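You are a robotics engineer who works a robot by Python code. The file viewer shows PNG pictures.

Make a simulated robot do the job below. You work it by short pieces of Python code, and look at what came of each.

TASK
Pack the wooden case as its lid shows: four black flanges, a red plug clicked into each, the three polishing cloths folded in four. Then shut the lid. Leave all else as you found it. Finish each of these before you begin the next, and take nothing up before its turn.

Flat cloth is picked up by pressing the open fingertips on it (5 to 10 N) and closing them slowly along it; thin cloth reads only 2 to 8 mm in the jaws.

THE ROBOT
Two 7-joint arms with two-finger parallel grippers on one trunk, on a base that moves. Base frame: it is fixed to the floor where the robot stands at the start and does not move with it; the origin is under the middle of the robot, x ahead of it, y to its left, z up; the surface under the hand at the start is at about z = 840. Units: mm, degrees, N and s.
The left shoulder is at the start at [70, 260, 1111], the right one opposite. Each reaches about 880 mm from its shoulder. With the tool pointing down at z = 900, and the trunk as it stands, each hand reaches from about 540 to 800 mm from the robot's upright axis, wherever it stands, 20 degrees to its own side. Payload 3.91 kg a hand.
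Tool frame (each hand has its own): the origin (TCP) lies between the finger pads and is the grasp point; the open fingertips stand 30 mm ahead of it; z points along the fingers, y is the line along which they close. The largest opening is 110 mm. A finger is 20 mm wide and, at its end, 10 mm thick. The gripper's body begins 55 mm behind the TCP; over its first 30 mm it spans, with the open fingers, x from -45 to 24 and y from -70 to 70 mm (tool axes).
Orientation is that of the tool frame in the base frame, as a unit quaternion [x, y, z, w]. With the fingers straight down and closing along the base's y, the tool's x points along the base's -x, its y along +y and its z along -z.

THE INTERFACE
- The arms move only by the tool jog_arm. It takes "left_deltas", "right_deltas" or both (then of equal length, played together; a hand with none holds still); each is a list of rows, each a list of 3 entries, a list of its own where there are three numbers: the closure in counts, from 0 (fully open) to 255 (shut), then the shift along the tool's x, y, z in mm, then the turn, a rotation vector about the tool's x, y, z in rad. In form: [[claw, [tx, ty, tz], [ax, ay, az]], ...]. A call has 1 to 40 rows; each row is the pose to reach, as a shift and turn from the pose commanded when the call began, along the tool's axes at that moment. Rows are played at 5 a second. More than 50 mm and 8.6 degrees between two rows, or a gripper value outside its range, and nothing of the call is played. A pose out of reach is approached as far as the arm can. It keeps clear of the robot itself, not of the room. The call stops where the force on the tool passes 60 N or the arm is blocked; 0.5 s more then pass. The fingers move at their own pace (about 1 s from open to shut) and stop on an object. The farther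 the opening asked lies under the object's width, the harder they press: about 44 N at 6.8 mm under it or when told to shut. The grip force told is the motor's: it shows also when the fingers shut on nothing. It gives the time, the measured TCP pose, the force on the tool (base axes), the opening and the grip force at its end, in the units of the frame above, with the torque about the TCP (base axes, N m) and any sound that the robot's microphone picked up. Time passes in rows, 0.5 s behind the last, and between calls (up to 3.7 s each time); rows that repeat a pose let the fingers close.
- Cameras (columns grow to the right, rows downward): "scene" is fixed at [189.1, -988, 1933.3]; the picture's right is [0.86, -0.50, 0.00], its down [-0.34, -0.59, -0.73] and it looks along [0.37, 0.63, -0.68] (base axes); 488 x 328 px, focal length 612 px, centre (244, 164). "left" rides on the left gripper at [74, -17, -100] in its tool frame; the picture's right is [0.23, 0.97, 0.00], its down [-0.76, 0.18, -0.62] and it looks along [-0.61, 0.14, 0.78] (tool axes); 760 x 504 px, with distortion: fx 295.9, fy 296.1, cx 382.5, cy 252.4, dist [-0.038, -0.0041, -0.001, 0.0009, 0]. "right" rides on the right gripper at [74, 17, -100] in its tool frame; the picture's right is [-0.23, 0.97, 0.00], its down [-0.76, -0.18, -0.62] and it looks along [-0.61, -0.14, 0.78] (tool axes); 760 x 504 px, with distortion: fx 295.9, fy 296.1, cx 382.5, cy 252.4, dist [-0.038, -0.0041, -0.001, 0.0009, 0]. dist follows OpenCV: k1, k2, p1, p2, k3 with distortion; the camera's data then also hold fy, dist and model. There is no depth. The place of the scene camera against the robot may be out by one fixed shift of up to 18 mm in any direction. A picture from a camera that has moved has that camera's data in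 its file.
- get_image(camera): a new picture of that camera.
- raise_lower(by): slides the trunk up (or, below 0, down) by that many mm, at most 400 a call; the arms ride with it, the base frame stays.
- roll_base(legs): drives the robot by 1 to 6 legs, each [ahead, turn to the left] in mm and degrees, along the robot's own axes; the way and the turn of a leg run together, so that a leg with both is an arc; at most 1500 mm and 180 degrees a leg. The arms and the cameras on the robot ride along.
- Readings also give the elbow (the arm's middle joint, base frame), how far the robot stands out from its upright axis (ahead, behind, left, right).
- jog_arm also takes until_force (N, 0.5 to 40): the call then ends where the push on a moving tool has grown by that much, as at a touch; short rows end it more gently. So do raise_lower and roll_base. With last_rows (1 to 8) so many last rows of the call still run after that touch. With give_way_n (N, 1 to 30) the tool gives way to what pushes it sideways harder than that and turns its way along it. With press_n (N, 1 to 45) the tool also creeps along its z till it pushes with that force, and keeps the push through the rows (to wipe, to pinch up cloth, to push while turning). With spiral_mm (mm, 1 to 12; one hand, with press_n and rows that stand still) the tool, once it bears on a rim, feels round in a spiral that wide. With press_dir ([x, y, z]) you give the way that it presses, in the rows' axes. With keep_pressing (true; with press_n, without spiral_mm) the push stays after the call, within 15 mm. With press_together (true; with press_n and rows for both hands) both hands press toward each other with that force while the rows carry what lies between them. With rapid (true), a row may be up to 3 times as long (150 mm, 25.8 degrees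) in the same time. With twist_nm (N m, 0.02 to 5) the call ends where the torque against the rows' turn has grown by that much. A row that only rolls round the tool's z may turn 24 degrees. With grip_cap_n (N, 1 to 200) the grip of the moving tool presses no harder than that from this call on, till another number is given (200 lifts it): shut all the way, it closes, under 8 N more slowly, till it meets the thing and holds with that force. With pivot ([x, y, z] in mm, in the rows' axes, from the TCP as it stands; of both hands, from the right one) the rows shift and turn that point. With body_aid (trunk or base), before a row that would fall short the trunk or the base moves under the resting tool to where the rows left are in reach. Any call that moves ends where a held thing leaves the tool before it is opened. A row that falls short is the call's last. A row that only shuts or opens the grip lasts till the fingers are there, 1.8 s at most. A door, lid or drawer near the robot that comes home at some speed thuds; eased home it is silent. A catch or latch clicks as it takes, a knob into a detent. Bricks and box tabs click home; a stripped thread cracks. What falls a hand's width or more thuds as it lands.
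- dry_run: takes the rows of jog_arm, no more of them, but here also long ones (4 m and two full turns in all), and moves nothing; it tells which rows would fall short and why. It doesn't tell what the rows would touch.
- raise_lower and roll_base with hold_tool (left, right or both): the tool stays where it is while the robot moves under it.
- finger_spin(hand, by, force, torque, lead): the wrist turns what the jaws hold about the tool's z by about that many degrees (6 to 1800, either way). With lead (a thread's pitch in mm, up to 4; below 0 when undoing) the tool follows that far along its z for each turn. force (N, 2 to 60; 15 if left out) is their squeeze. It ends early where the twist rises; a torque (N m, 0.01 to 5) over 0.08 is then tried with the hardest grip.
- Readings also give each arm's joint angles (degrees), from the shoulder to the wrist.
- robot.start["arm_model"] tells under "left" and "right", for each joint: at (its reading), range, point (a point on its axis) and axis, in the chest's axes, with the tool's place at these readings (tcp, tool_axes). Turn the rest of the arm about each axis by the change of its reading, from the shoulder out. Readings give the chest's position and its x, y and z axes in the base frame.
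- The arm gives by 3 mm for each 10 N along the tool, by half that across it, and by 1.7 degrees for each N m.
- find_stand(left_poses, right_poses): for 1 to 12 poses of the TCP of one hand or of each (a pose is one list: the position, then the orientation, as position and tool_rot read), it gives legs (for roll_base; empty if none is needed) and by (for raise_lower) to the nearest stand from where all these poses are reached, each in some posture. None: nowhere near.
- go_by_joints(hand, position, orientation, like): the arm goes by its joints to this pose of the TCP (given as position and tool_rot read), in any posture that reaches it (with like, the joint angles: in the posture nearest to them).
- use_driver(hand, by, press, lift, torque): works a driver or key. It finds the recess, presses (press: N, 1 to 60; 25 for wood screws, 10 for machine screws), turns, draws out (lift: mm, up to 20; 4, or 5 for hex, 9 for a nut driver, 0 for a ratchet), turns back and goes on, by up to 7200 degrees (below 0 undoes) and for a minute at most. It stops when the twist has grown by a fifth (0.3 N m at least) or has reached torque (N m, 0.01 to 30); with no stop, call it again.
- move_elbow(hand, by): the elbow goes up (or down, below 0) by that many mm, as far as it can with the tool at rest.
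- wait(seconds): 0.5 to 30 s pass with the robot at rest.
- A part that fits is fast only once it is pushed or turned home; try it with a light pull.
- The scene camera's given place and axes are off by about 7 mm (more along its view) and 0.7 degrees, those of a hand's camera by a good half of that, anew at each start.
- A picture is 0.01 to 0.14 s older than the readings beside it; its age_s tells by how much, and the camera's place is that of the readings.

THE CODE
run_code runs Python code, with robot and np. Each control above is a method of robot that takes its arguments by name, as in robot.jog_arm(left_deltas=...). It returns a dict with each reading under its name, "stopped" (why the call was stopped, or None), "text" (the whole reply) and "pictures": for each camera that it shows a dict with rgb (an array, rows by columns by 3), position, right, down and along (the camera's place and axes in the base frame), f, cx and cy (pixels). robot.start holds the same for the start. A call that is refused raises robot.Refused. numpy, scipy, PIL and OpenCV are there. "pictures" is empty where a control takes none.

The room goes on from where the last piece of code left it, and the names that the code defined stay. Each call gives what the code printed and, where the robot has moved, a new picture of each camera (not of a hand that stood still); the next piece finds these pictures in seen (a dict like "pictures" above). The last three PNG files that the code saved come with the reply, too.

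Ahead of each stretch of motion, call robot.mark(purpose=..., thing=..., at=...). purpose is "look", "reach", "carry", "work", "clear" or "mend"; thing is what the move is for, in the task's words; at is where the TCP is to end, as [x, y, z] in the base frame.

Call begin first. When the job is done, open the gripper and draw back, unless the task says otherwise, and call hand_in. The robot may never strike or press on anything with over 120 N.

Request:
begin()

```text
The code runs in /workdir/runs/start0.
time: 0.0
left_position: [455.8, -37.6, 1238.3]
left_tool_rot: [0.0, 1.0, 0.0, 0.0]
left_contact_force: [0.0, 0.0, 0.0]
left_ft_torque: [0.0, 0.0, 0.0]
left_gripper_width: 109.9
left_grip_force: 0.0
left_joint angles: [159.9, -13.6, -137.1, 74.5, -26.6, 80.8, -161.9]
left_elbow: [216.0, 151.0, 1444.0]
right_position: [373.4, -511.5, 1194.5]
right_tool_rot: [-0.001, 1.0, 0.0, 0.0]
right_contact_force: [0.0, 0.0, 0.0]
right_ft_torque: [0.0, 0.0, 0.0]
right_gripper_width: 109.9
right_grip_force: 0.0
right_joint angles: [-4.2, 144.8, 8.7, 95.5, -83.6, 54.4, 105.4]
right_elbow: [124.0, -474.0, 1420.0]
trunk travel left (down, up): [-621.0, 319.0]
robot x, y, heading: [0.8, -1.8, 0.4]
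stands out: [500.0, 280.0, 330.0, 580.0]
chest position: [0.1, -0.3, 1110.6]
chest axes: [[1.0, 0.0, -0.0001], [0.0, 1.0, 0.0002], [0.0001, -0.0002, 1.0]]
at 0 s; pictures: scene, right, left
```

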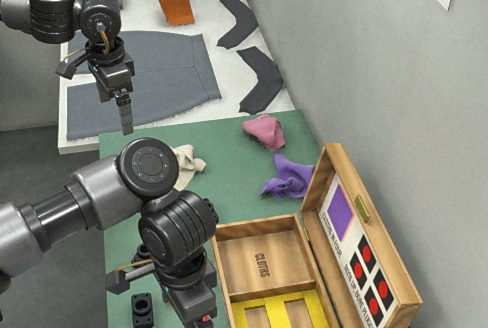

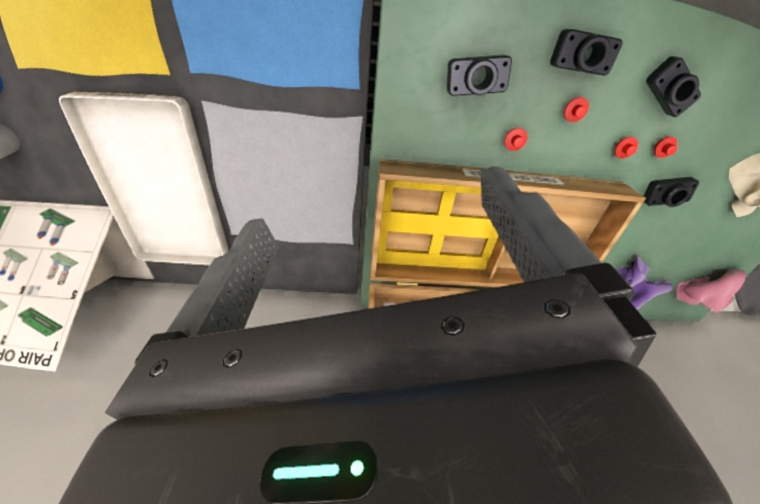

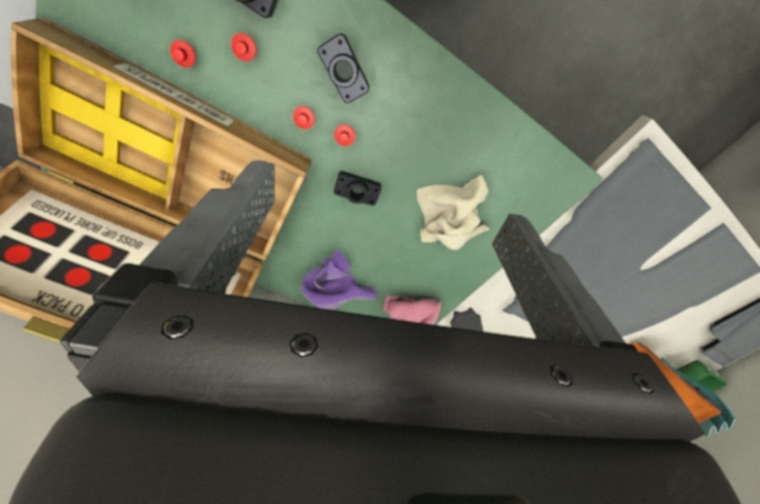

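```python
import numpy as np, cv2, json
from PIL import Image
s=robot.start
print(s.keys())
for k,v in s.items():
    if k not in('pictures',): print(k, v)
for c,p in s['pictures'].items():
    print(c,{k:v for k,v in p.items() if k!='rgb'})
    im=Image.fromarray(p['rgb']); im.resize((im.width*(3 if c=='scene' else 2),im.height*(3 if c=='scene' else 2)),Image.LANCZOS).save(f'{c}0.png')
print([m for m in dir(robot) if not m.startswith('_')])
```

```text
dict_keys(['stopped', 'text', 'time', 'left_position', 'left_tool_rot', 'left_contact_force', 'left_ft_torque', 'left_gripper_width', 'left_grip_force', 'left_joint angles', 'left_elbow', 'right_position', 'right_tool_rot', 'right_contact_force', 'right_ft_torque', 'right_gripper_width', 'right_grip_force', 'right_joint angles', 'right_elbow', 'trunk travel left (down, up)', 'robot x, y, heading', 'stands out', 'chest position', 'chest axes', 'pictures', 'arm_model'])
stopped None
text time: 0.0
left_position: [455.8, -37.6, 1238.3]
left_tool_rot: [0.0, 1.0, 0.0, 0.0]
left_contact_force: [0.0, 0.0, 0.0]
left_ft_torque: [0.0, 0.0, 0.0]
left_gripper_width: 109.9
left_grip_force: 0.0
left_joint angles: [159.9, -13.6, -137.1, 74.5, -26.6, 80.8, -161.9]
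left_elbow: [216.0, 151.0, 1444.0]
right_position: [373.4, -511.5, 1194.5]
right_tool_rot: [-0.001, 1.0, 0.0, 0.0]
right_contact_force: [0.0, 0.0, 0.0]
right_ft_torque: [0.0, 0.0, 0.0]
right_gripper_width: 109.9
right_grip_force: 0.0
right_joint angles: [-4.2, 144.8, 8.7, 95.5, -83.6, 54.4, 105.4]
right_elbow: [124.0, -474.0, 1420.0]
trunk travel left (down, up): [-621.0, 319.0]
robot x, y, heading: [0.8, -1.8, 0.4]
stands out: [500.0, 280.0, 330.0, 580.0]
chest position: [0.1, -0.3, 1110.6]
chest axes: [[1.0, 0.0, -0.0001], [0.0, 1.0, 0.0002], [0.0001, -0.0002, 1.0]]
time 0.0
left_position [455.8, -37.6, 1238.3]
left_tool_rot [0.0, 1.0, 0.0, 0.0]
left_contact_force [0.0, 0.0, 0.0]
left_ft_torque [0.0, 0.0, 0.0]
left_gripper_width 109.9
left_grip_force 0.0
left_joint angles [159.9, -13.6, -137.1, 74.5, -26.6, 80.8, -161.9]
left_elbow [216.0, 151.0, 1444.0]
right_position [373.4, -511.5, 1194.5]
right_tool_rot [-0.001, 1.0, 0.0, 0.0]
right_contact_force [0.0, 0.0, 0.0]
right_ft_torque [0.0, 0.0, 0.0]
right_gripper_width 109.9
right_grip_force 0.0
right_joint angles [-4.2, 144.8, 8.7, 95.5, -83.6, 54.4, 105.4]
right_elbow [124.0, -474.0, 1420.0]
trunk travel left (down, up) [-621.0, 319.0]
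robot x, y, heading [0.8, -1.8, 0.4]
stands out [500.0, 280.0, 330.0, 580.0]
chest position [0.1, -0.3, 1110.6]
chest axes [[1.0, 0.0, -0.0001], [0.0, 1.0, 0.0002], [0.0001, -0.0002, 1.0]]
arm_model {'left': {'at': [159.91, -13.62, -137.12, 74.5, -26.6, 80.78, -161.85], 'range': [[-66.0, 170.0], [-23.0, 147.0], [-147.0, 147.0], [2.0, 144.0], [-84.0, 84.0], [-115.0, 115.0], [-172.0, 172.0]], 'point': [[69.9, 188.1, 0.0], [69.9, 260.4, 0.0], [107.7, 233.7, 103.6], [215.8, 150.9, 333.0], [382.8, -13.2, 330.3], [455.5, -37.0, 317.9], [455.5, -37.0, 262.9]], 'axis': [[0.0, -1.0, 0.0002], [-0.9392, 0.0001, 0.3433], [-0.3337, 0.2352, -0.9129], [0.6983, 0.7122, -0.0717], [-0.1523, 0.0499, -0.9871], [0.3113, 0.9503, 0.0], [0.0, 0.0, 1.0]], 'slides': [False, False, False, False, False, False, False], 'tcp': [455.5, -37.0, 127.9], 'tool_axes': [[-1.0, -0.0002, 0.0], [-0.0002, 1.0, 0.0], [0.0, 0.0, -1.0]]}, 'right': {'at': [-4.23, 144.82, 8.68, 95.47, -83.61, 54.36, 105.41], 'range': [[-66.0, 170.0], [-23.0, 147.0], [-147.0, 147.0], [2.0, 144.0], [-84.0, 84.0], [-115.0, 115.0], [-172.0, 172.0]], 'point': [[69.9, -187.5, 0.1], [69.9, -259.9, 0.1], [76.7, -325.3, 92.7], [123.4, -474.0, 309.1], [356.1, -450.1, 319.5], [372.9, -510.9, 274.3], [373.0, -510.9, 219.3]], 'axis': [[0.0, -1.0, 0.0002], [-0.9973, 0.0, 0.0736], [0.0602, -0.5759, 0.8153], [-0.1086, 0.8081, 0.5789], [0.1546, -0.5615, 0.8129], [0.9638, 0.2666, 0.0009], [0.001, -0.0002, -1.0]], 'slides': [False, False, False, False, False, False, False], 'tcp': [373.1, -510.9, 84.3], 'tool_axes': [[-1.0, -0.001, -0.001], [-0.001, 1.0, -0.0002], [0.001, -0.0002, -1.0]]}}
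scene {'position': array([ 189.1, -988. , 1933.3]), 'right': array([ 0.8632, -0.5049,  0.    ]), 'down': array([-0.3431, -0.5864, -0.7338]), 'along': array([ 0.3705,  0.6334, -0.6794]), 'f': 612.1, 'cx': 244.0, 'cy': 164.0, 'age_s': 0.036}
right {'position': array([ 299.2, -495.1, 1294.2]), 'right': array([0.2258, 0.9742, 0.0013]), 'down': array([ 0.7618, -0.1774,  0.6231]), 'along': array([ 0.6072, -0.1397, -0.7822]), 'f': 295.9, 'cx': 382.5, 'cy': 252.4, 'fy': 296.1, 'dist': array([-0.038 , -0.0041, -0.001 ,  0.0009,  0.    ]), 'model': 'radial', 'age_s': 0.043}
left {'position': array([ 381.5,  -54.6, 1338.1]), 'right': array([-0.2278,  0.9737,  0.0016]), 'down': array([0.762 , 0.1772, 0.6229]), 'along': array([ 0.6062,  0.1431, -0.7823]), 'f': 295.9, 'cx': 382.5, 'cy': 252.4, 'fy': 296.1, 'dist': array([-0.038 , -0.0041, -0.001 ,  0.0009,  0.    ]), 'model': 'radial', 'age_s': 0.044}
['Refused', 'start']
at 0 s; pictures: scene0.png, right0.png, left0.png
```

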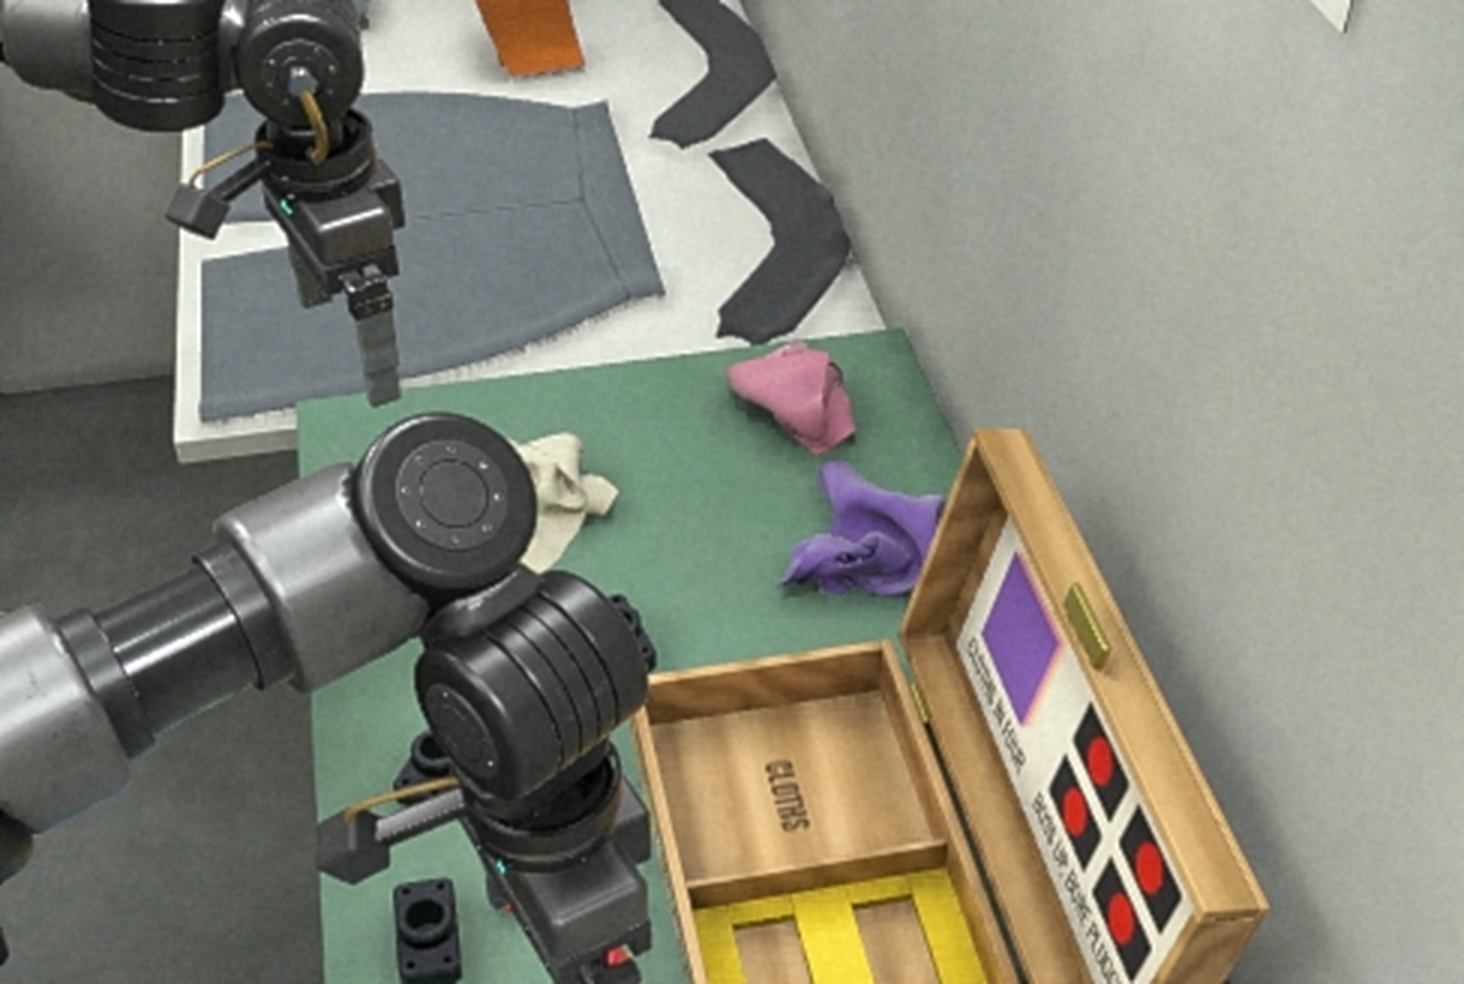

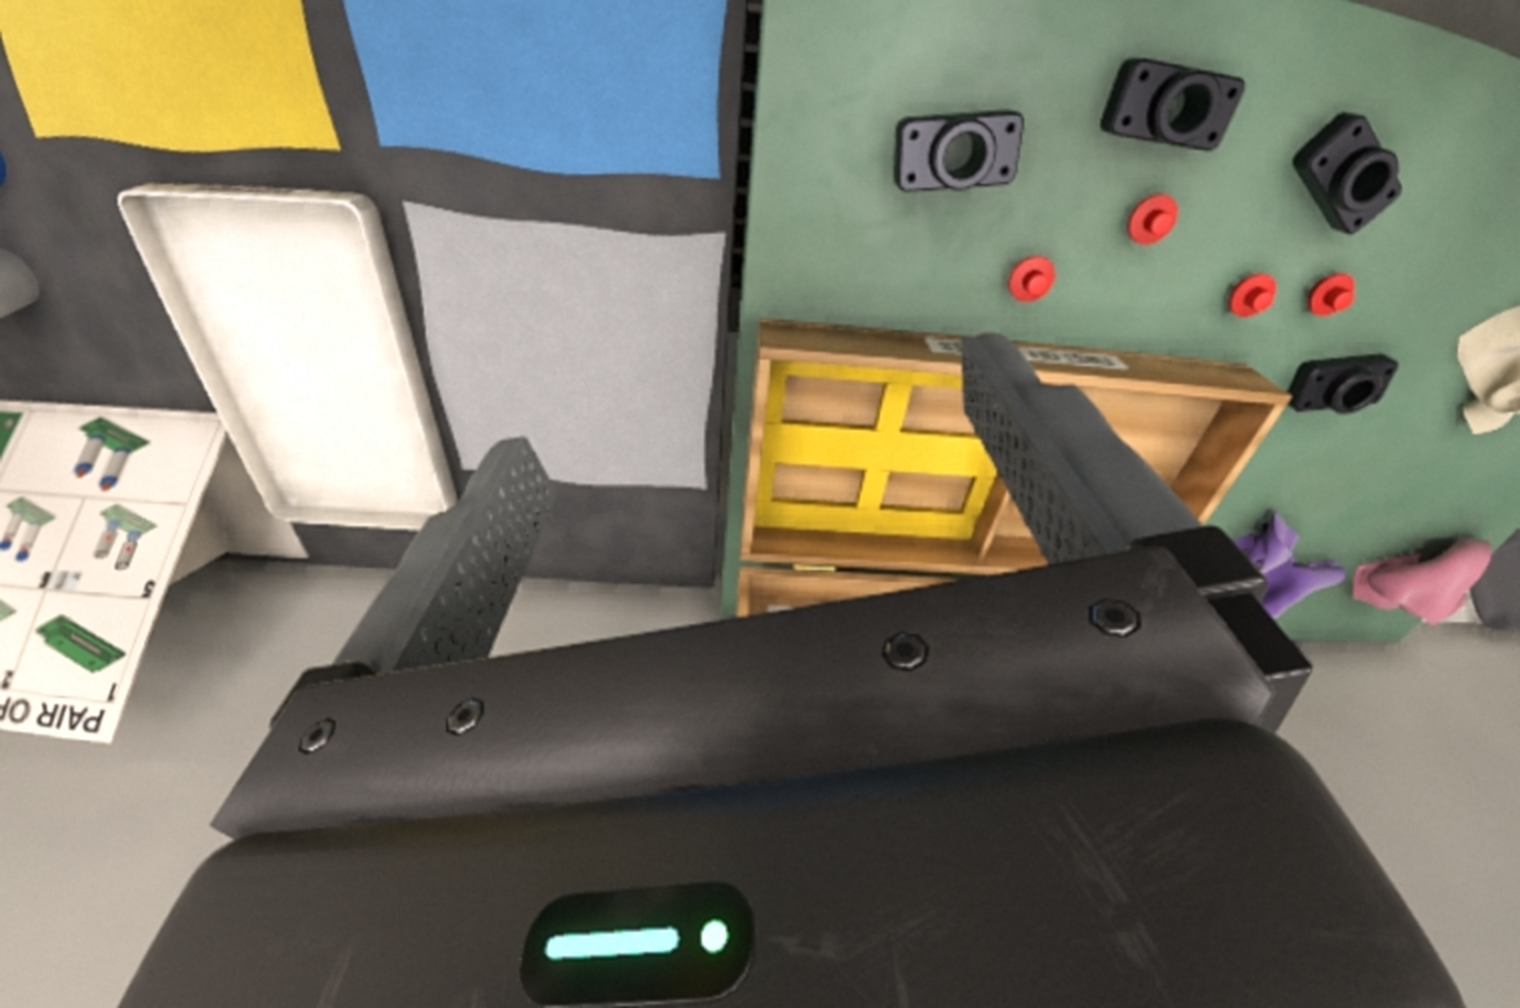

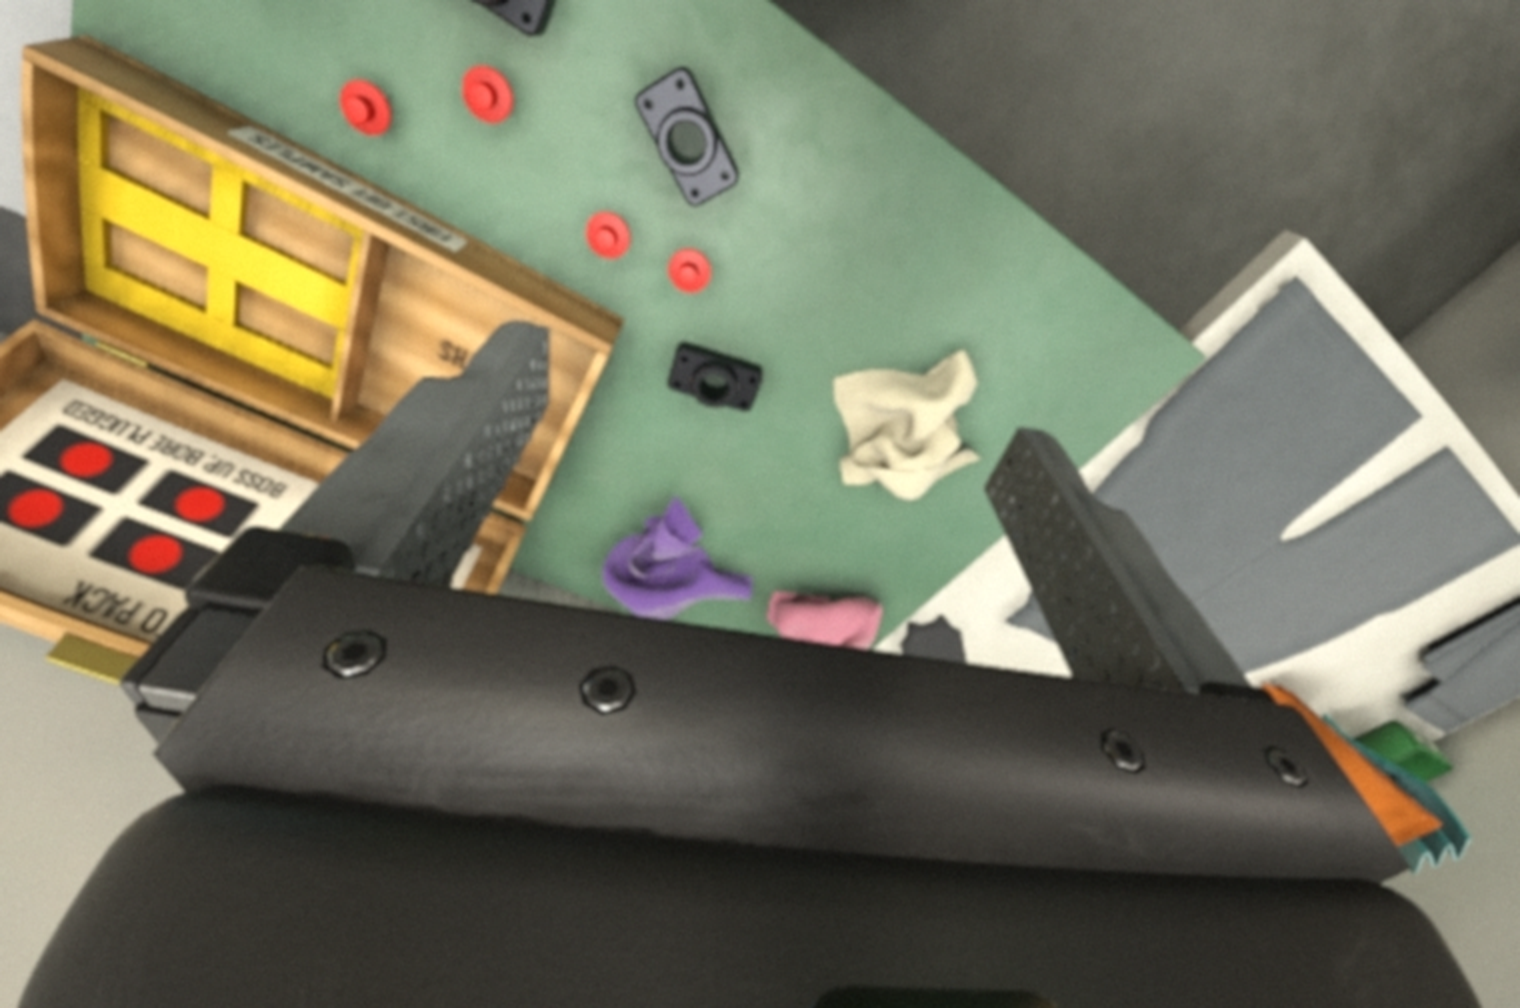

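```python
from scipy.spatial.transform import Rotation as R
from scipy.optimize import least_squares
from PIL import ImageDraw
np.set_printoptions(precision=2,suppress=True,linewidth=160)
def camK(p):
    return np.array([[p['f'],0,p['cx']],[0,p.get('fy',p['f']),p['cy']],[0,0,1.]]), np.array(p.get('dist',np.zeros(5)),float)
def camR(p):
    M=np.array([p['right'],p['down'],p['along']],float)
    u,_,vt=np.linalg.svd(M); return u@vt
def proj(p,P):
    P=np.asarray(P,float); sh=P.shape[:-1]; Q=(P.reshape(-1,3)-p['position'])@camR(p).T
    K,d=camK(p); z=np.where(Q[:,2]>1e-3,Q[:,2],np.nan)
    x=Q[:,0]/z;y=Q[:,1]/z; r2=x*x+y*y
    r2=np.where(r2<4.5,r2,np.nan)
    k=1+d[0]*r2+d[1]*r2*r2
    xd=x*k+2*d[2]*x*y+d[3]*(r2+2*x*x); yd=y*k+d[2]*(r2+2*y*y)+2*d[3]*x*y
    return np.stack([K[0,0]*xd+K[0,2],K[1,1]*yd+K[1,2]],-1).reshape(sh+(2,))
def ray(p,uv):
    K,d=camK(p); uv=np.asarray(uv,float).reshape(-1,1,2)
    n=cv2.undistortPointsIter(uv,K,d,None,None,(cv2.TERM_CRITERIA_COUNT|cv2.TERM_CRITERIA_EPS,50,1e-9)).reshape(-1,2)
    v=np.c_[n,np.ones(len(n))]@camR(p); return v/np.linalg.norm(v,axis=1)[:,None]
def onz(p,uv,z):
    v=ray(p,uv); t=(z-p['position'][2])/v[:,2]; o=p['position']+v*t[:,None]
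    return o[0] if np.ndim(uv)==1 else o
def tri(*obs):
    A=np.zeros((3,3));b=np.zeros(3);L=[]
    for p,uv in obs:
        v=ray(p,uv)[0];M=np.eye(3)-np.outer(v,v);A+=M;b+=M@p['position'];L.append((M,p['position']))
    X=np.linalg.solve(A,b); return X,[round(float(np.linalg.norm(M@(X-o))),1) for M,o in L]
def ortho(p,z,xr,yr,s=2,grid=50,name=None):
    # picture: up=+x, left=+y
    xs=np.arange(xr[1],xr[0],-1/s); ys=np.arange(yr[1],yr[0],-1/s)
    X,Y=np.meshgrid(xs,ys,indexing='ij'); uv=proj(p,np.stack([X,Y,np.full_like(X,z)],-1))
    uv=np.nan_to_num(uv,nan=-10).astype(np.float32)
    im=cv2.remap(p['rgb'],uv[...,0],uv[...,1],cv2.INTER_CUBIC)
    im=Image.fromarray(im)
    if grid:
        d=ImageDraw.Draw(im,'RGBA')
        for x in range(int(np.ceil(xr[0]/grid)*grid),int(xr[1])+1,grid):
            r=(xr[1]-x)*s; d.line([(0,r),(im.width,r)],fill=(255,255,255,70)); d.text((2,r+1),str(x),fill=(255,255,0,255))
        for y in range(int(np.ceil(yr[0]/grid)*grid),int(yr[1])+1,grid):
            c=(yr[1]-y)*s; d.line([(c,0),(c,im.height)],fill=(255,255,255,70)); d.text((c+2,2),str(y),fill=(255,255,0,255))
    if name: im.save(name)
    return im
def crop(p,box,s=4,name='crop.png',pts=None,gamma=1):
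    a=p['rgb']
    if gamma!=1: a=(255*(a/255.)**gamma).astype(np.uint8)
    im=Image.fromarray(a).crop(box); im=im.resize((im.width*s,im.height*s),Image.BICUBIC)
    d=ImageDraw.Draw(im,'RGBA')
    st=10 if (box[2]-box[0])<=130 else (20 if (box[2]-box[0])<=400 else 50)
    for u in range(int(np.ceil(box[0]/st)*st),box[2],st):
        c=(u-box[0]+.5)*s; d.line([(c,0),(c,8)],fill=(255,255,0,255)); d.text((c+2,8),str(u),fill=(255,255,0,255))
    for v in range(int(np.ceil(box[1]/st)*st),box[3],st):
        c=(v-box[1]+.5)*s; d.line([(0,c),(8,c)],fill=(255,255,0,255)); d.text((10,c-4),str(v),fill=(255,255,0,255))
    if pts is not None:
        for u,v in np.reshape(pts,(-1,2)):
            if np.isnan(u): continue
            a,b=(u-box[0]+.5)*s,(v-box[1]+.5)*s; d.ellipse([a-2,b-2,a+2,b+2],fill=(0,255,255,255))
    if name: im.save(name)
    return im
P0=s['pictures']
for c in P0: ortho(P0[c],840,(150,1000),(-750,550),1.1,name=f'o_{c}.png')
Lp,Rp,Sp=P0['left'],P0['right'],P0['scene']
for a,b in [((365,107),(1032,278)),((488,94),(1153,218)),((608,235),(1253,295)),((689,270),(1332,294)),((622,322),(1288,397)),((27,50),(760,345)),((340,413),(984,556))]:
    print(tri((Lp,np.array(a)/2-.25),(Rp,np.array(b)/2-.25)))
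```

```text
(array([ 479.82, -329.16,  839.95]), [3.1, 3.1])
(array([ 455.04, -241.58,  836.07]), [3.5, 3.5])
(array([ 533.78, -150.22,  832.9 ]), [2.9, 2.9])
(array([547.43, -82.1 , 830.7 ]), [2.9, 2.9])
(array([ 597.06, -130.01,  874.02]), [13.1, 13.1])
(array([ 467.23, -537.59,  890.34]), [1.1, 1.1])
(array([ 731.07, -375.47,  872.72]), [4.4, 4.4])
at 0 s; pictures: o_scene.png, o_right.png, o_left.png
```

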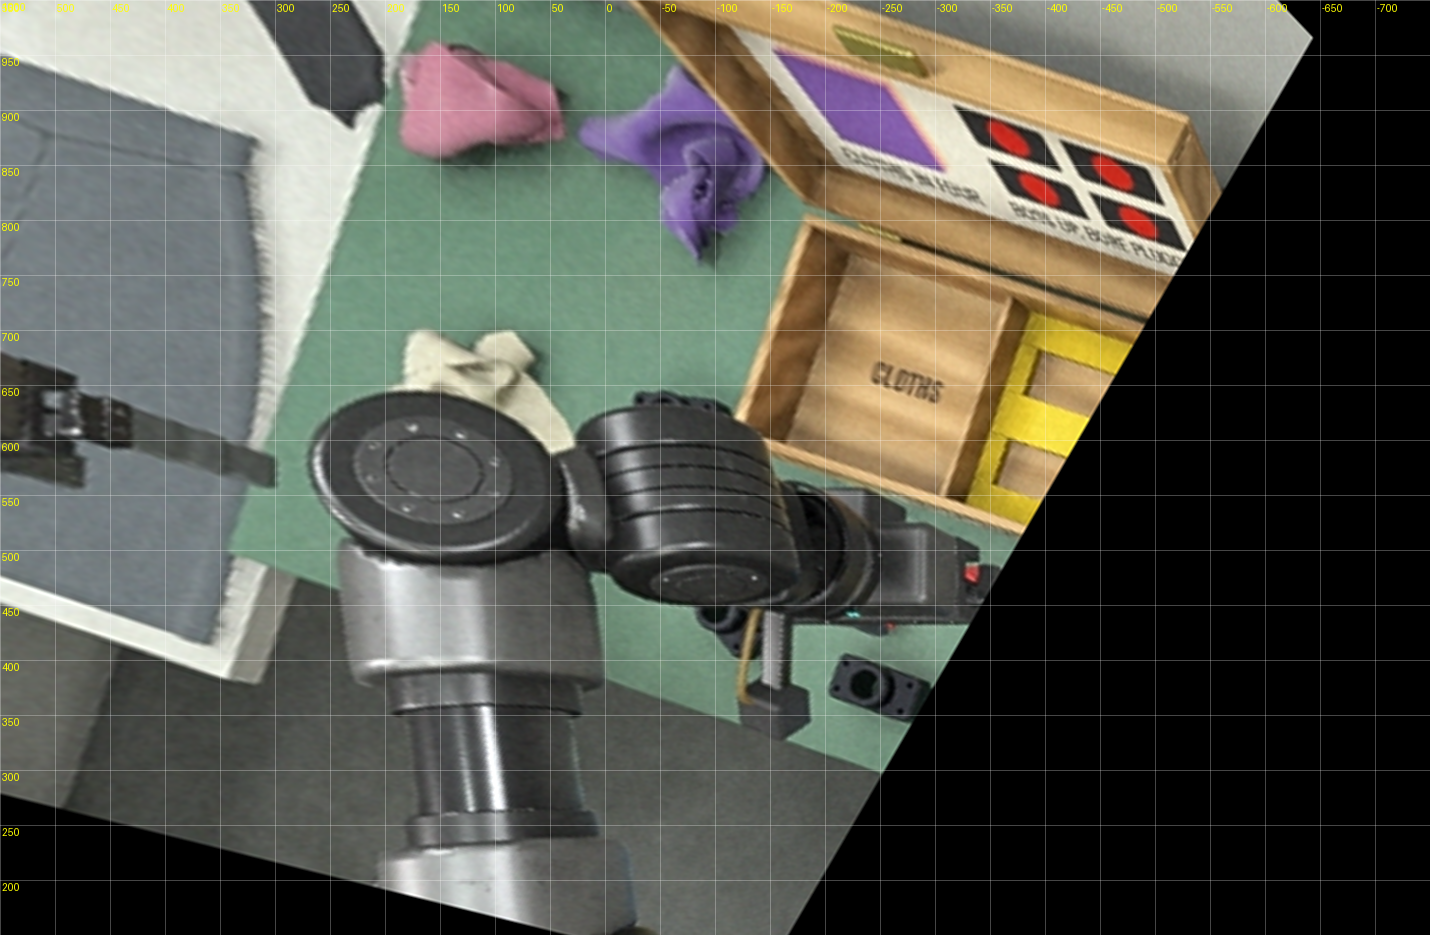

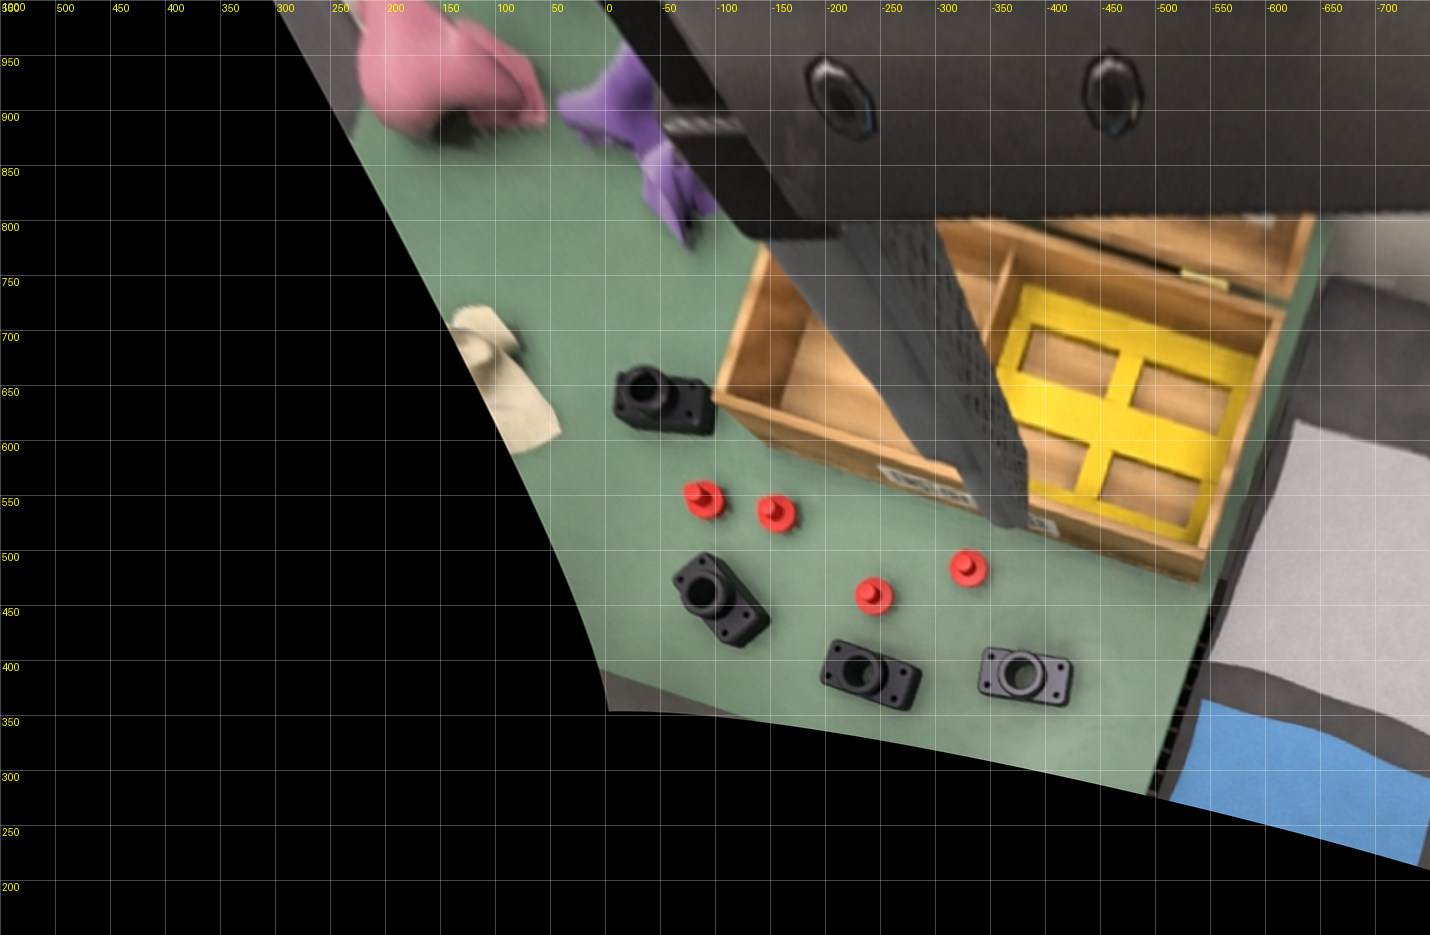

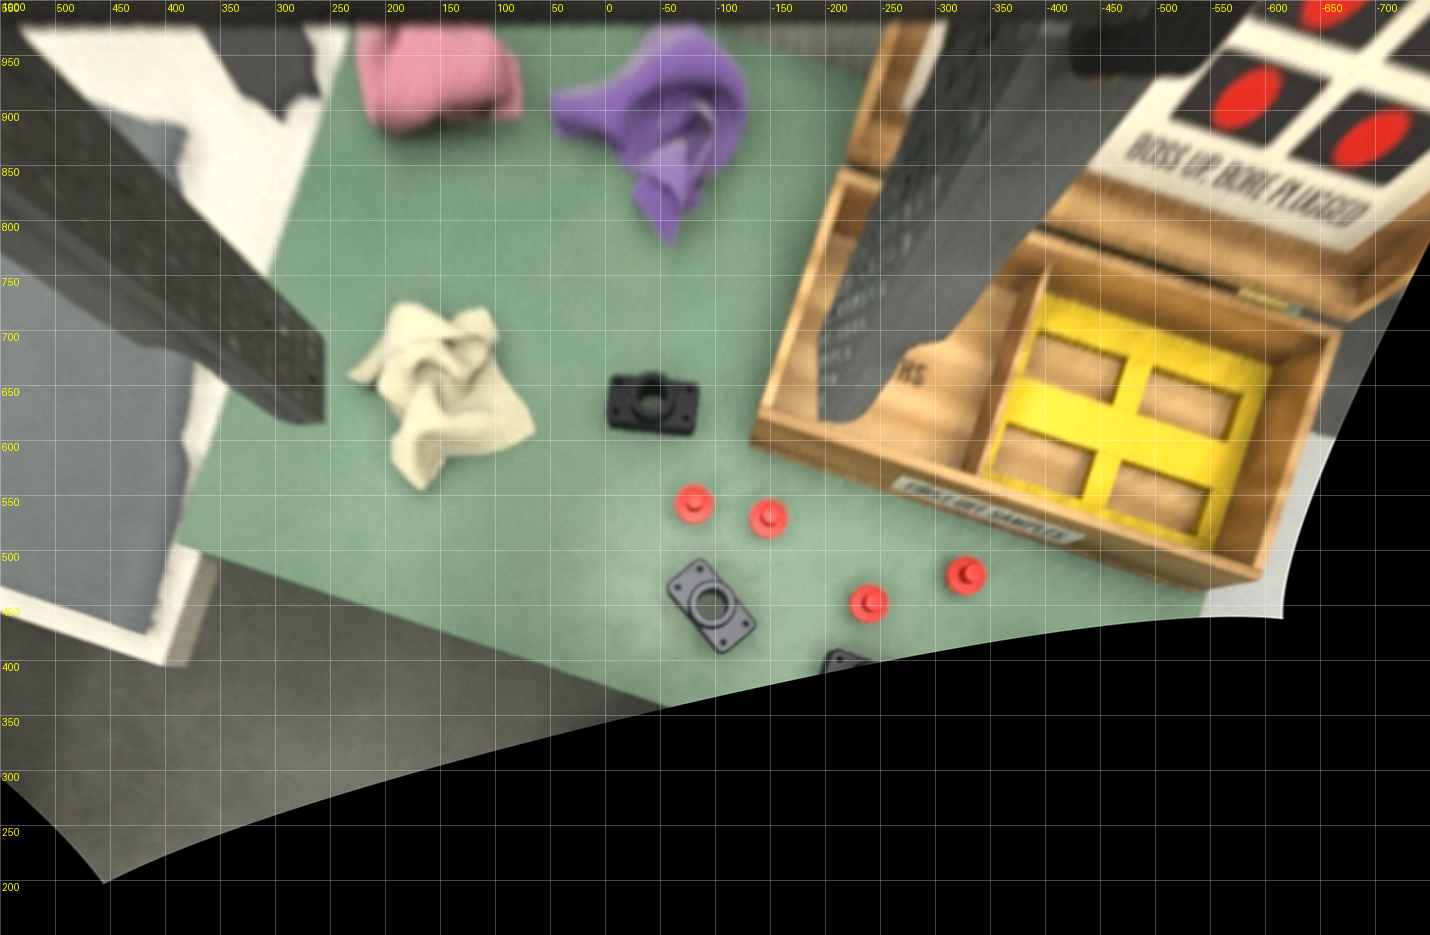

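```python
def pic(c,n=1):
    ps=[robot.get_image(camera=c)['pictures'][c] for i in range(n)]
    p=dict(ps[-1]); p['rgb']=np.mean([q['rgb'] for q in ps],0).round().astype(np.uint8); return p
Lp,Rp,Sp=pic('left',4),pic('right',4),pic('scene',6)
crop(Sp,(290,130,440,328),6,'a.png')
crop(Rp,(430,10,720,220),5,'b.png',gamma=.7)
crop(Lp,(0,10,400,350),3,'c.png')
```

```text
at 0 s; pictures: a.png, b.png, c.png
```

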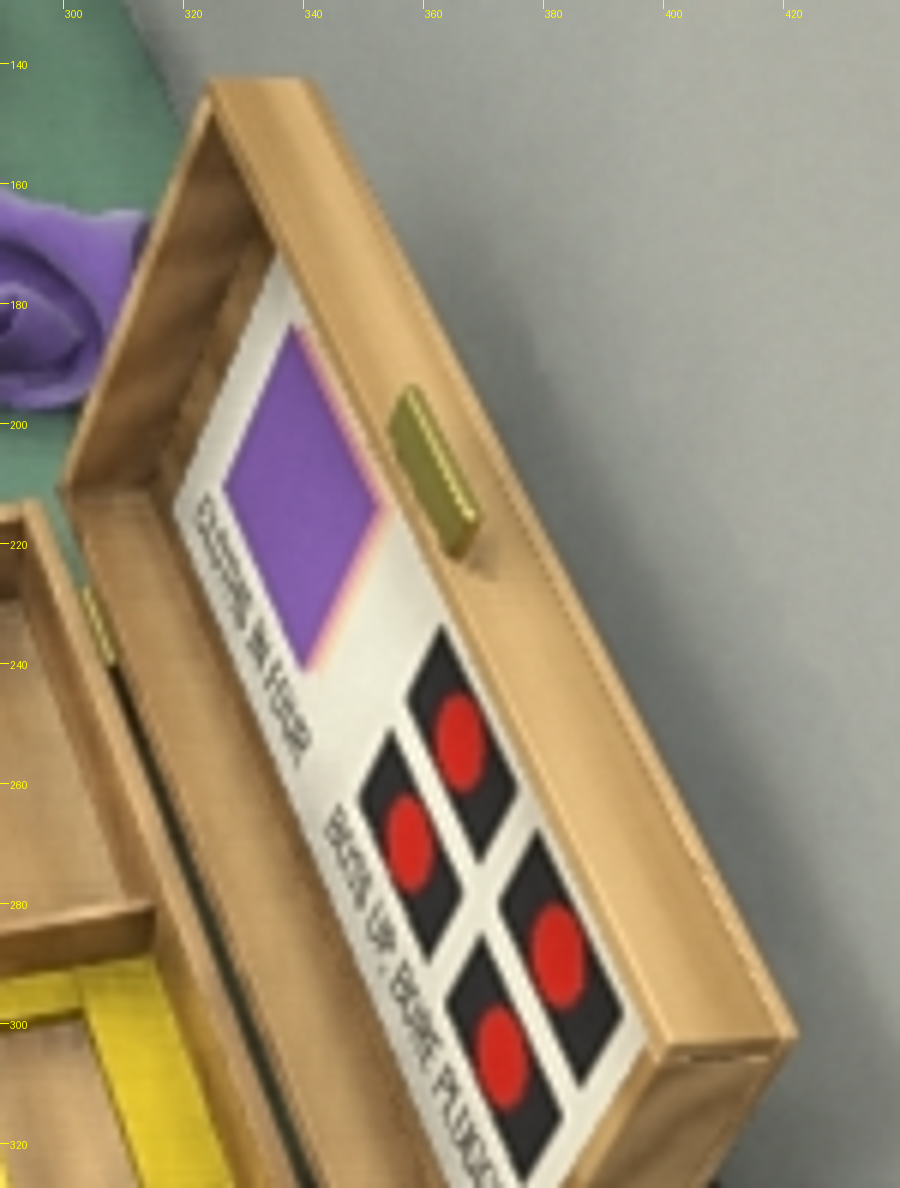

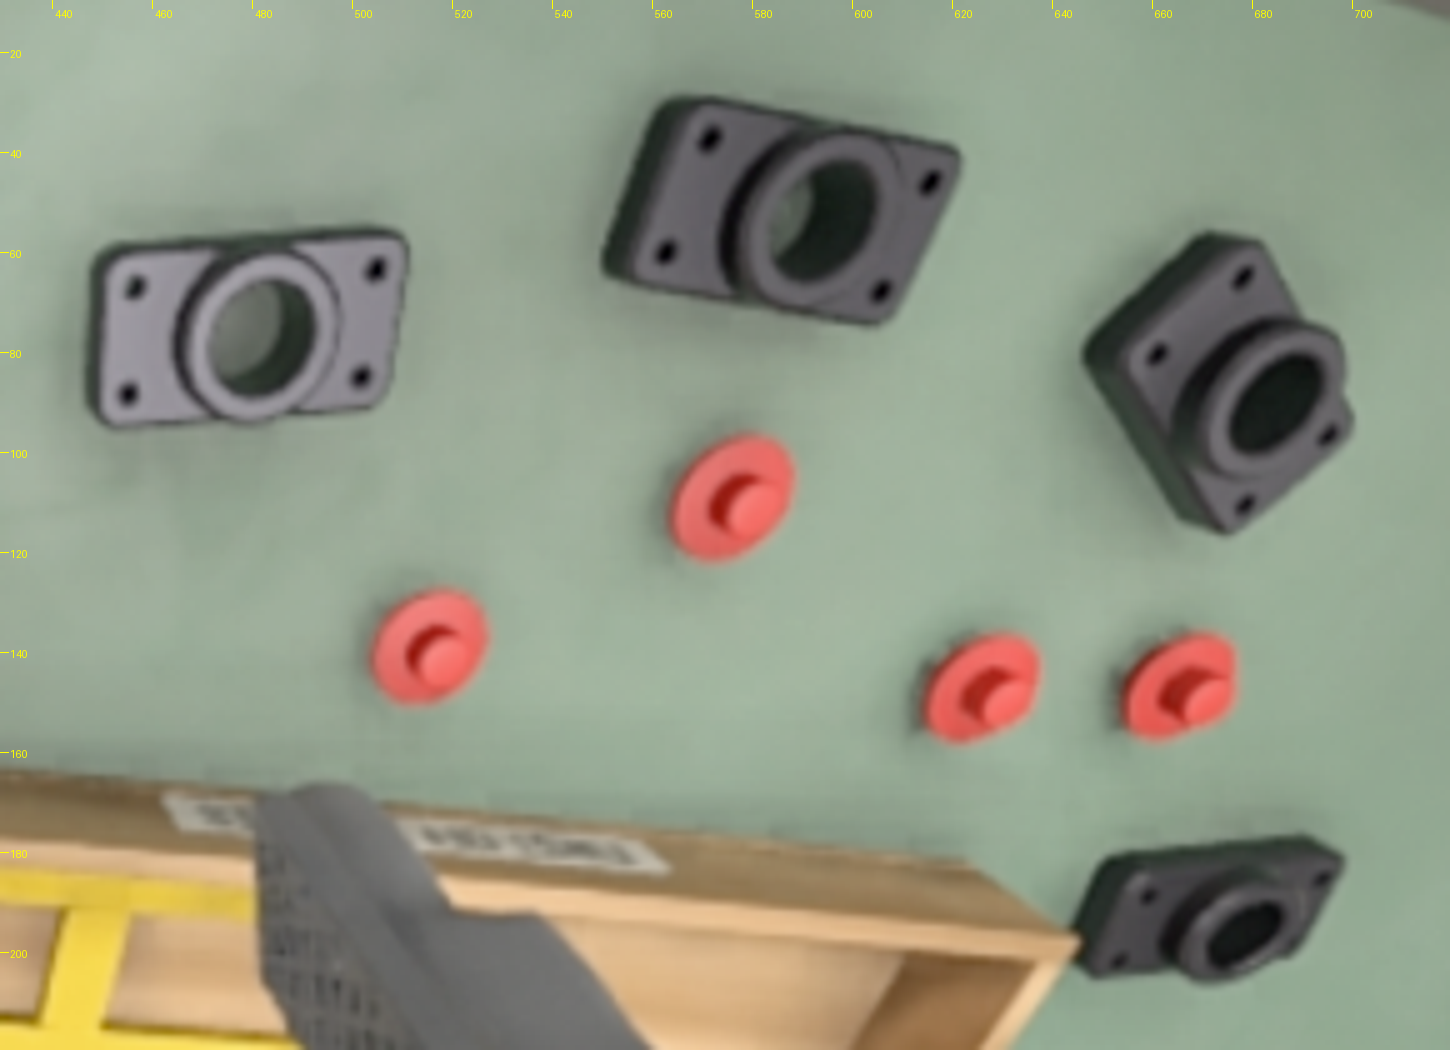

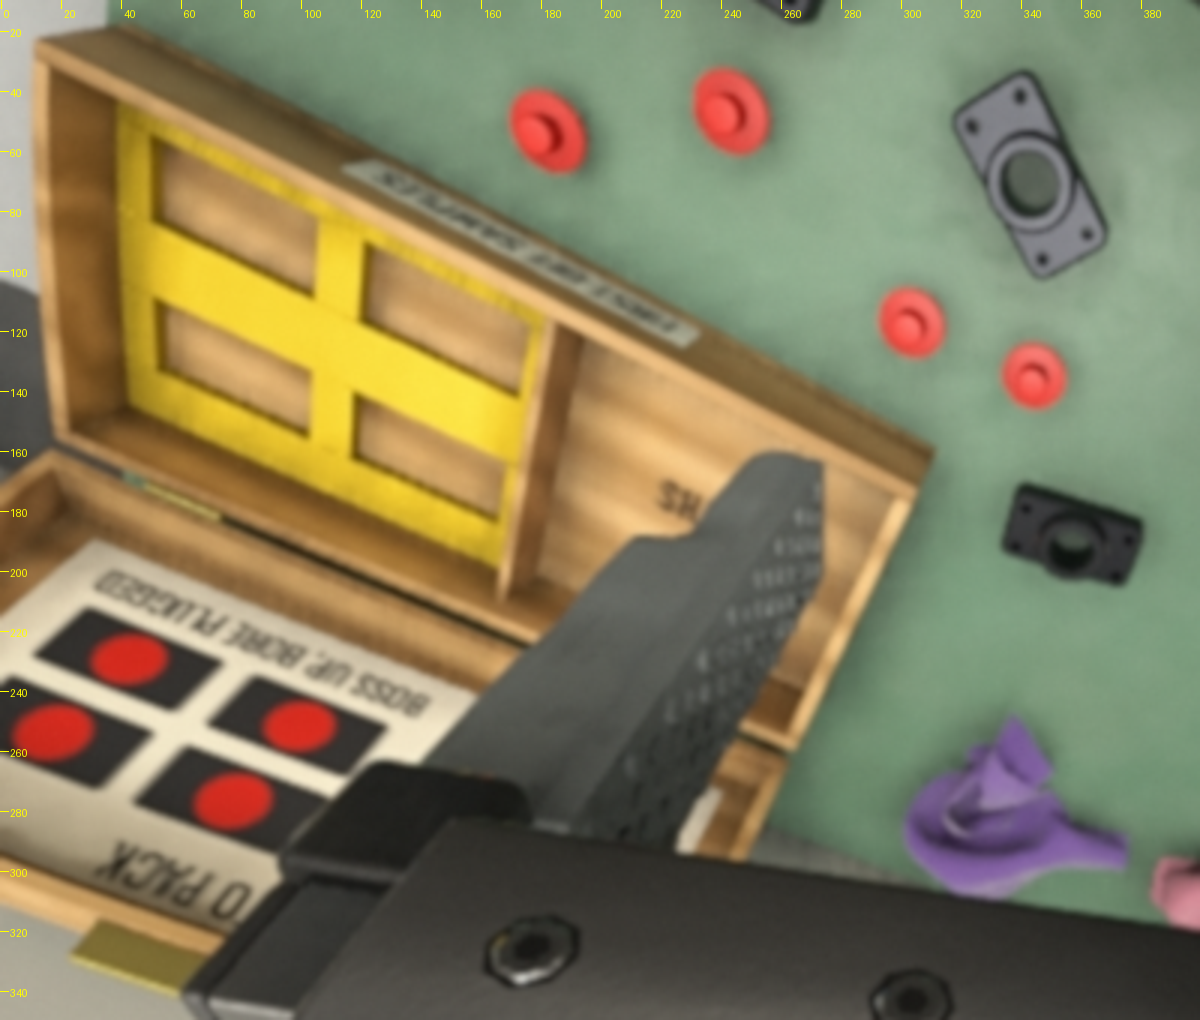

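```python
AM=s['arm_model']
def rotm(a,t):
    a=np.asarray(a,float);K=np.array([[0,-a[2],a[1]],[a[2],0,-a[0]],[-a[1],a[0],0]]);return np.eye(3)+np.sin(t)*K+(1-np.cos(t))*K@K
ARM={h:dict(at=np.array(m['at']),rng=np.array(m['range']),pt=np.array(m['point']),ax=np.array(m['axis'])/np.linalg.norm(m['axis'],axis=1)[:,None],tcp=np.array(m['tcp']),T=np.array(m['tool_axes']).T) for h,m in AM.items()}
def fk(h,q,full=False):
    m=ARM[h];Rm=np.eye(3);t=np.zeros(3);pts=[];axs=[]
    for i in range(7):
        p=m['pt'][i];pts.append(Rm@p+t);axs.append(Rm@m['ax'][i])
        Ri=rotm(m['ax'][i],np.radians(q[i]-m['at'][i]));t=t+Rm@(p-Ri@p);Rm=Rm@Ri
    if full: return Rm@m['tcp']+t,Rm@m['T'],np.array(pts),np.array(axs)
    return Rm@m['tcp']+t,Rm@m['T']
def ik(h,p,M,q0,it=60,marg=2):
    q=np.array(q0,float);lo,hi=ARM[h]['rng'][:,0]+marg,ARM[h]['rng'][:,1]-marg
    for k in range(it):
        x,T,pts,axs=fk(h,q,True)
        e=np.r_[p-x,200*R.from_matrix(M@T.T).as_rotvec()]
        if np.linalg.norm(e)<.3: break
        J=np.r_[np.cross(axs,x-pts).T,200*axs.T]
        free=np.ones(7,bool)
        for _ in range(3):
            Jf=J*free; dq=np.degrees(Jf.T@np.linalg.solve(Jf@Jf.T+100*np.eye(6),e))
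            bad=((q<=lo)&(dq<0))|((q>=hi)&(dq>0))
            if not bad.any(): break
            free&=~bad
        dq*=min(1,15/np.abs(dq).max()) if np.abs(dq).max()>0 else 1
        q=np.clip(q+dq,lo,hi)
    return q,np.linalg.norm(e)
def down(yaw=0,tilt=0,roll=0):
    # yaw about base z; tilt>0: fingers point ahead (away from the robot); roll>0: fingers point to the left
    return (R.from_euler('z',yaw,degrees=True)*R.from_euler('y',-tilt,degrees=True)*R.from_euler('x',roll,degrees=True)*R.from_quat([0,1,0,0])).as_matrix()
def quat(M): return [float(v) for v in R.from_matrix(M).as_quat()]
for h in ('left','right'):
    x,T,pts,axs=fk(h,np.zeros(7),True);print(h,x,'\n',T,'\n',pts,'\n',axs)
YAW=-17.5
tg={'F1':(385,-382,870),'F2':(386,-240,870),'F3':(450,-97,870),'F4':(633,-45,870),'pk1':(545,-497,880),'pk2':(580,-395,880),'pk3':(630,-530,880),'pk4':(665,-425,880),'cl':(670,-260,880),'cream':(650,150,870),'pink':(900,130,880),'purple':(860,-60,880)}
for h in ('left','right'):
  for dz in (-100,0,100,200,300):
    out=[]
    for k,p in tg.items():
        q,e=ik(h,np.array(p)-[0,0,1110.6+dz],down(YAW),s[h+'_joint angles'],100)
        out.append(f'{k}:{e:.0f}')
    print(h,dz,' '.join(out))
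```

```text
left [  70.15  260.36 -878.04] 
 [[-1.  0.  0.]
 [ 0.  1.  0.]
 [-0.  0. -1.]] 
 [[  69.9   188.1     0.  ]
 [  69.9   260.4    -0.03]
 [  69.99  260.38 -113.49]
 [ 101.06  260.3  -378.45]
 [  70.14  260.35 -610.55]
 [  70.13  260.34 -688.04]
 [  70.14  260.35 -743.04]] 
 [[ 0. -1.  0.]
 [ 1.  0.  0.]
 [-0.  0.  1.]
 [-0. -1.  0.]
 [ 1. -0.  0.]
 [-0. -1. -0.]
 [-0. -0.  1.]]
right [  70.02 -260.19 -878.05] 
 [[-1. -0.  0.]
 [-0.  1. -0.]
 [-0. -0. -1.]] 
 [[  69.9  -187.5     0.1 ]
 [  69.9  -259.9     0.1 ]
 [  69.89 -259.94 -113.47]
 [ 100.93 -260.04 -378.34]
 [  69.99 -260.16 -610.44]
 [  70.02 -260.13 -688.05]
 [  70.03 -260.19 -743.05]] 
 [[ 0. -1.  0.]
 [-1. -0. -0.]
 [ 0. -0. -1.]
 [ 0. -1.  0.]
 [-1. -0. -0.]
 [ 0. -1.  0.]
 [ 0. -0. -1.]]
left -100 F1:152 F2:58 F3:0 F4:67 pk1:250 pk2:187 pk3:297 pk4:235 cl:133 cream:124 pink:183 purple:173
left 0 F1:160 F2:67 F3:7 F4:72 pk1:259 pk2:197 pk3:304 pk4:243 cl:144 cream:123 pink:192 purple:189
left 100 F1:172 F2:80 F3:22 F4:84 pk1:275 pk2:214 pk3:320 pk4:258 cl:154 cream:131 pink:245 purple:202
left 200 F1:191 F2:102 F3:43 F4:105 pk1:296 pk2:233 pk3:342 pk4:277 cl:173 cream:144 pink:231 purple:224
left 300 F1:216 F2:128 F3:68 F4:135 pk1:320 pk2:259 pk3:365 pk4:302 cl:202 cream:163 pink:262 purple:253
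right -100 F1:13 F2:78 F3:120 F4:205 pk1:0 pk2:0 pk3:15 pk4:36 cl:86 cream:305 pink:399 purple:263
right 0 F1:13 F2:80 F3:128 F4:188 pk1:0 pk2:0 pk3:14 pk4:39 cl:84 cream:327 pink:419 purple:286
right 100 F1:5 F2:67 F3:149 F4:222 pk1:3 pk2:33 pk3:52 pk4:76 cl:121 cream:363 pink:453 purple:322
right 200 F1:61 F2:115 F3:202 F4:276 pk1:81 pk2:104 pk3:123 pk4:142 cl:183 cream:409 pink:497 purple:371
right 300 F1:159 F2:200 F3:274 F4:342 pk1:170 pk2:188 pk3:204 pk4:223 cl:256 cream:467 pink:552 purple:429
at 0 s; pictures: none, as the robot has not moved
```

```python
rng=np.random.default_rng(0)
def margin(h,q): 
    r=ARM[h]['rng'];return np.minimum(q-r[:,0],r[:,1]-q)
def ik_all(h,p,M,n=25):
    r=ARM[h]['rng'];S=[]
    for i in range(n):
        q,e=ik(h,p,M,r[:,0]+rng.random(7)*(r[:,1]-r[:,0]),60)
        if e<1: S.append(q)
    return S
import time
t0=time.time()
for h,keys in (('right',['F1','F2','F3','F4','pk1','pk4','cl']),('left',['F2','F3','F4','cream','pk2','cl'])):
  for dz in (0,150):
    for k in keys:
        p=np.array(tg[k])-[0,0,1110.6+dz]
        S=ik_all(h,p,down(YAW),20)
        if S:
            S.sort(key=lambda q:-margin(h,q).min()); q=S[0]
            print(h,dz,k,len(S),q.round(0),'m',margin(h,q).min().round(0),'elb',(fk(h,q,True)[2][3]+[0,0,1110.6+dz]).round(0))
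        else: print(h,dz,k,None)
print(time.time()-t0)
print(robot.find_stand(right_poses=[list(map(float,tg[k]))+quat(down(YAW)) for k in ['F1','F2','F3','F4','pk1','pk2','pk3','pk4']]))
```

```text
right 0 F1 None
right 0 F2 None
right 0 F3 1 [ 120.    7. -129.  116.  -47.   13. -149.] m 18.0 elb [ 407. -281. 1283.]
right 0 F4 5 [ 101.   -7. -116.   50.  -76.   26.  165.] m 7.0 elb [ 438. -187. 1168.]
right 0 pk1 8 [-58. 134.  34.  84. -60.  24. 141.] m 8.0 elb [ 318. -520. 1233.]
right 0 pk4 3 [  99.    7.  118.   35.   81.   29. -115.] m 3.0 elb [ 440. -333. 1156.]
right 0 cl 5 [ 105.   14. -128.   55.  -69.   31.  150.] m 15.0 elb [ 436. -325. 1190.]
right 150 F1 2 [  80.   60. -105.  120.  -71.  -16.  165.] m 7.0 elb [ 278. -574. 1214.]
right 150 F2 None
right 150 F3 2 [  83.   13. -107.  103.  -73.  -10. -164.] m 8.0 elb [ 441. -319. 1208.]
right 150 F4 6 [  81.  -13. -110.   26.  -74.   12.  149.] m 10.0 elb [ 427. -149. 1193.]
right 150 pk1 2 [ 79.  52. -96.  69. -74.  -1. 125.] m 10.0 elb [ 323. -538. 1210.]
right 150 pk4 9 [ 64.   7.  12.  22.  66. -82. -59.] m 18.0 elb [ 421. -311. 1126.]
right 150 cl 10 [  84.   11. -113.   36.  -70.   16.  137.] m 14.0 elb [ 444. -304. 1211.]
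left 0 F2 None
left 0 F3 4 [ 99. -14. -97.  82. -82.  10. 169.] m 2.0 elb [ 425.  137. 1163.]
left 0 F4 None
left 0 cream 4 [ 106.    5. -128.   62.  -64.   31.  131.] m 19.0 elb [ 440.  266. 1197.]
left 0 pk2 None
left 0 cl None
left 150 F2 None
left 150 F3 4 [  79.  -16. -101.   70.  -79.   -7.  158.] m 5.0 elb [ 418.  129. 1186.]
left 150 F4 9 [ 57. -21. -14.  29. -33. -89.  40.] m 2.0 elb [ 382.  118. 1097.]
left 150 cream 6 [  82.    3. -108.   40.  -72.    9.  112.] m 12.0 elb [ 445.  249. 1201.]
left 150 pk2 None
left 150 cl None
6.8459954261779785
{'stopped': None, 'text': 'legs: [[225.0, 0.0]]\nby: 300.0', 'legs': [[225.0, 0.0]], 'by': 300.0, 'pictures': {}}
at 0 s; pictures: scene
```

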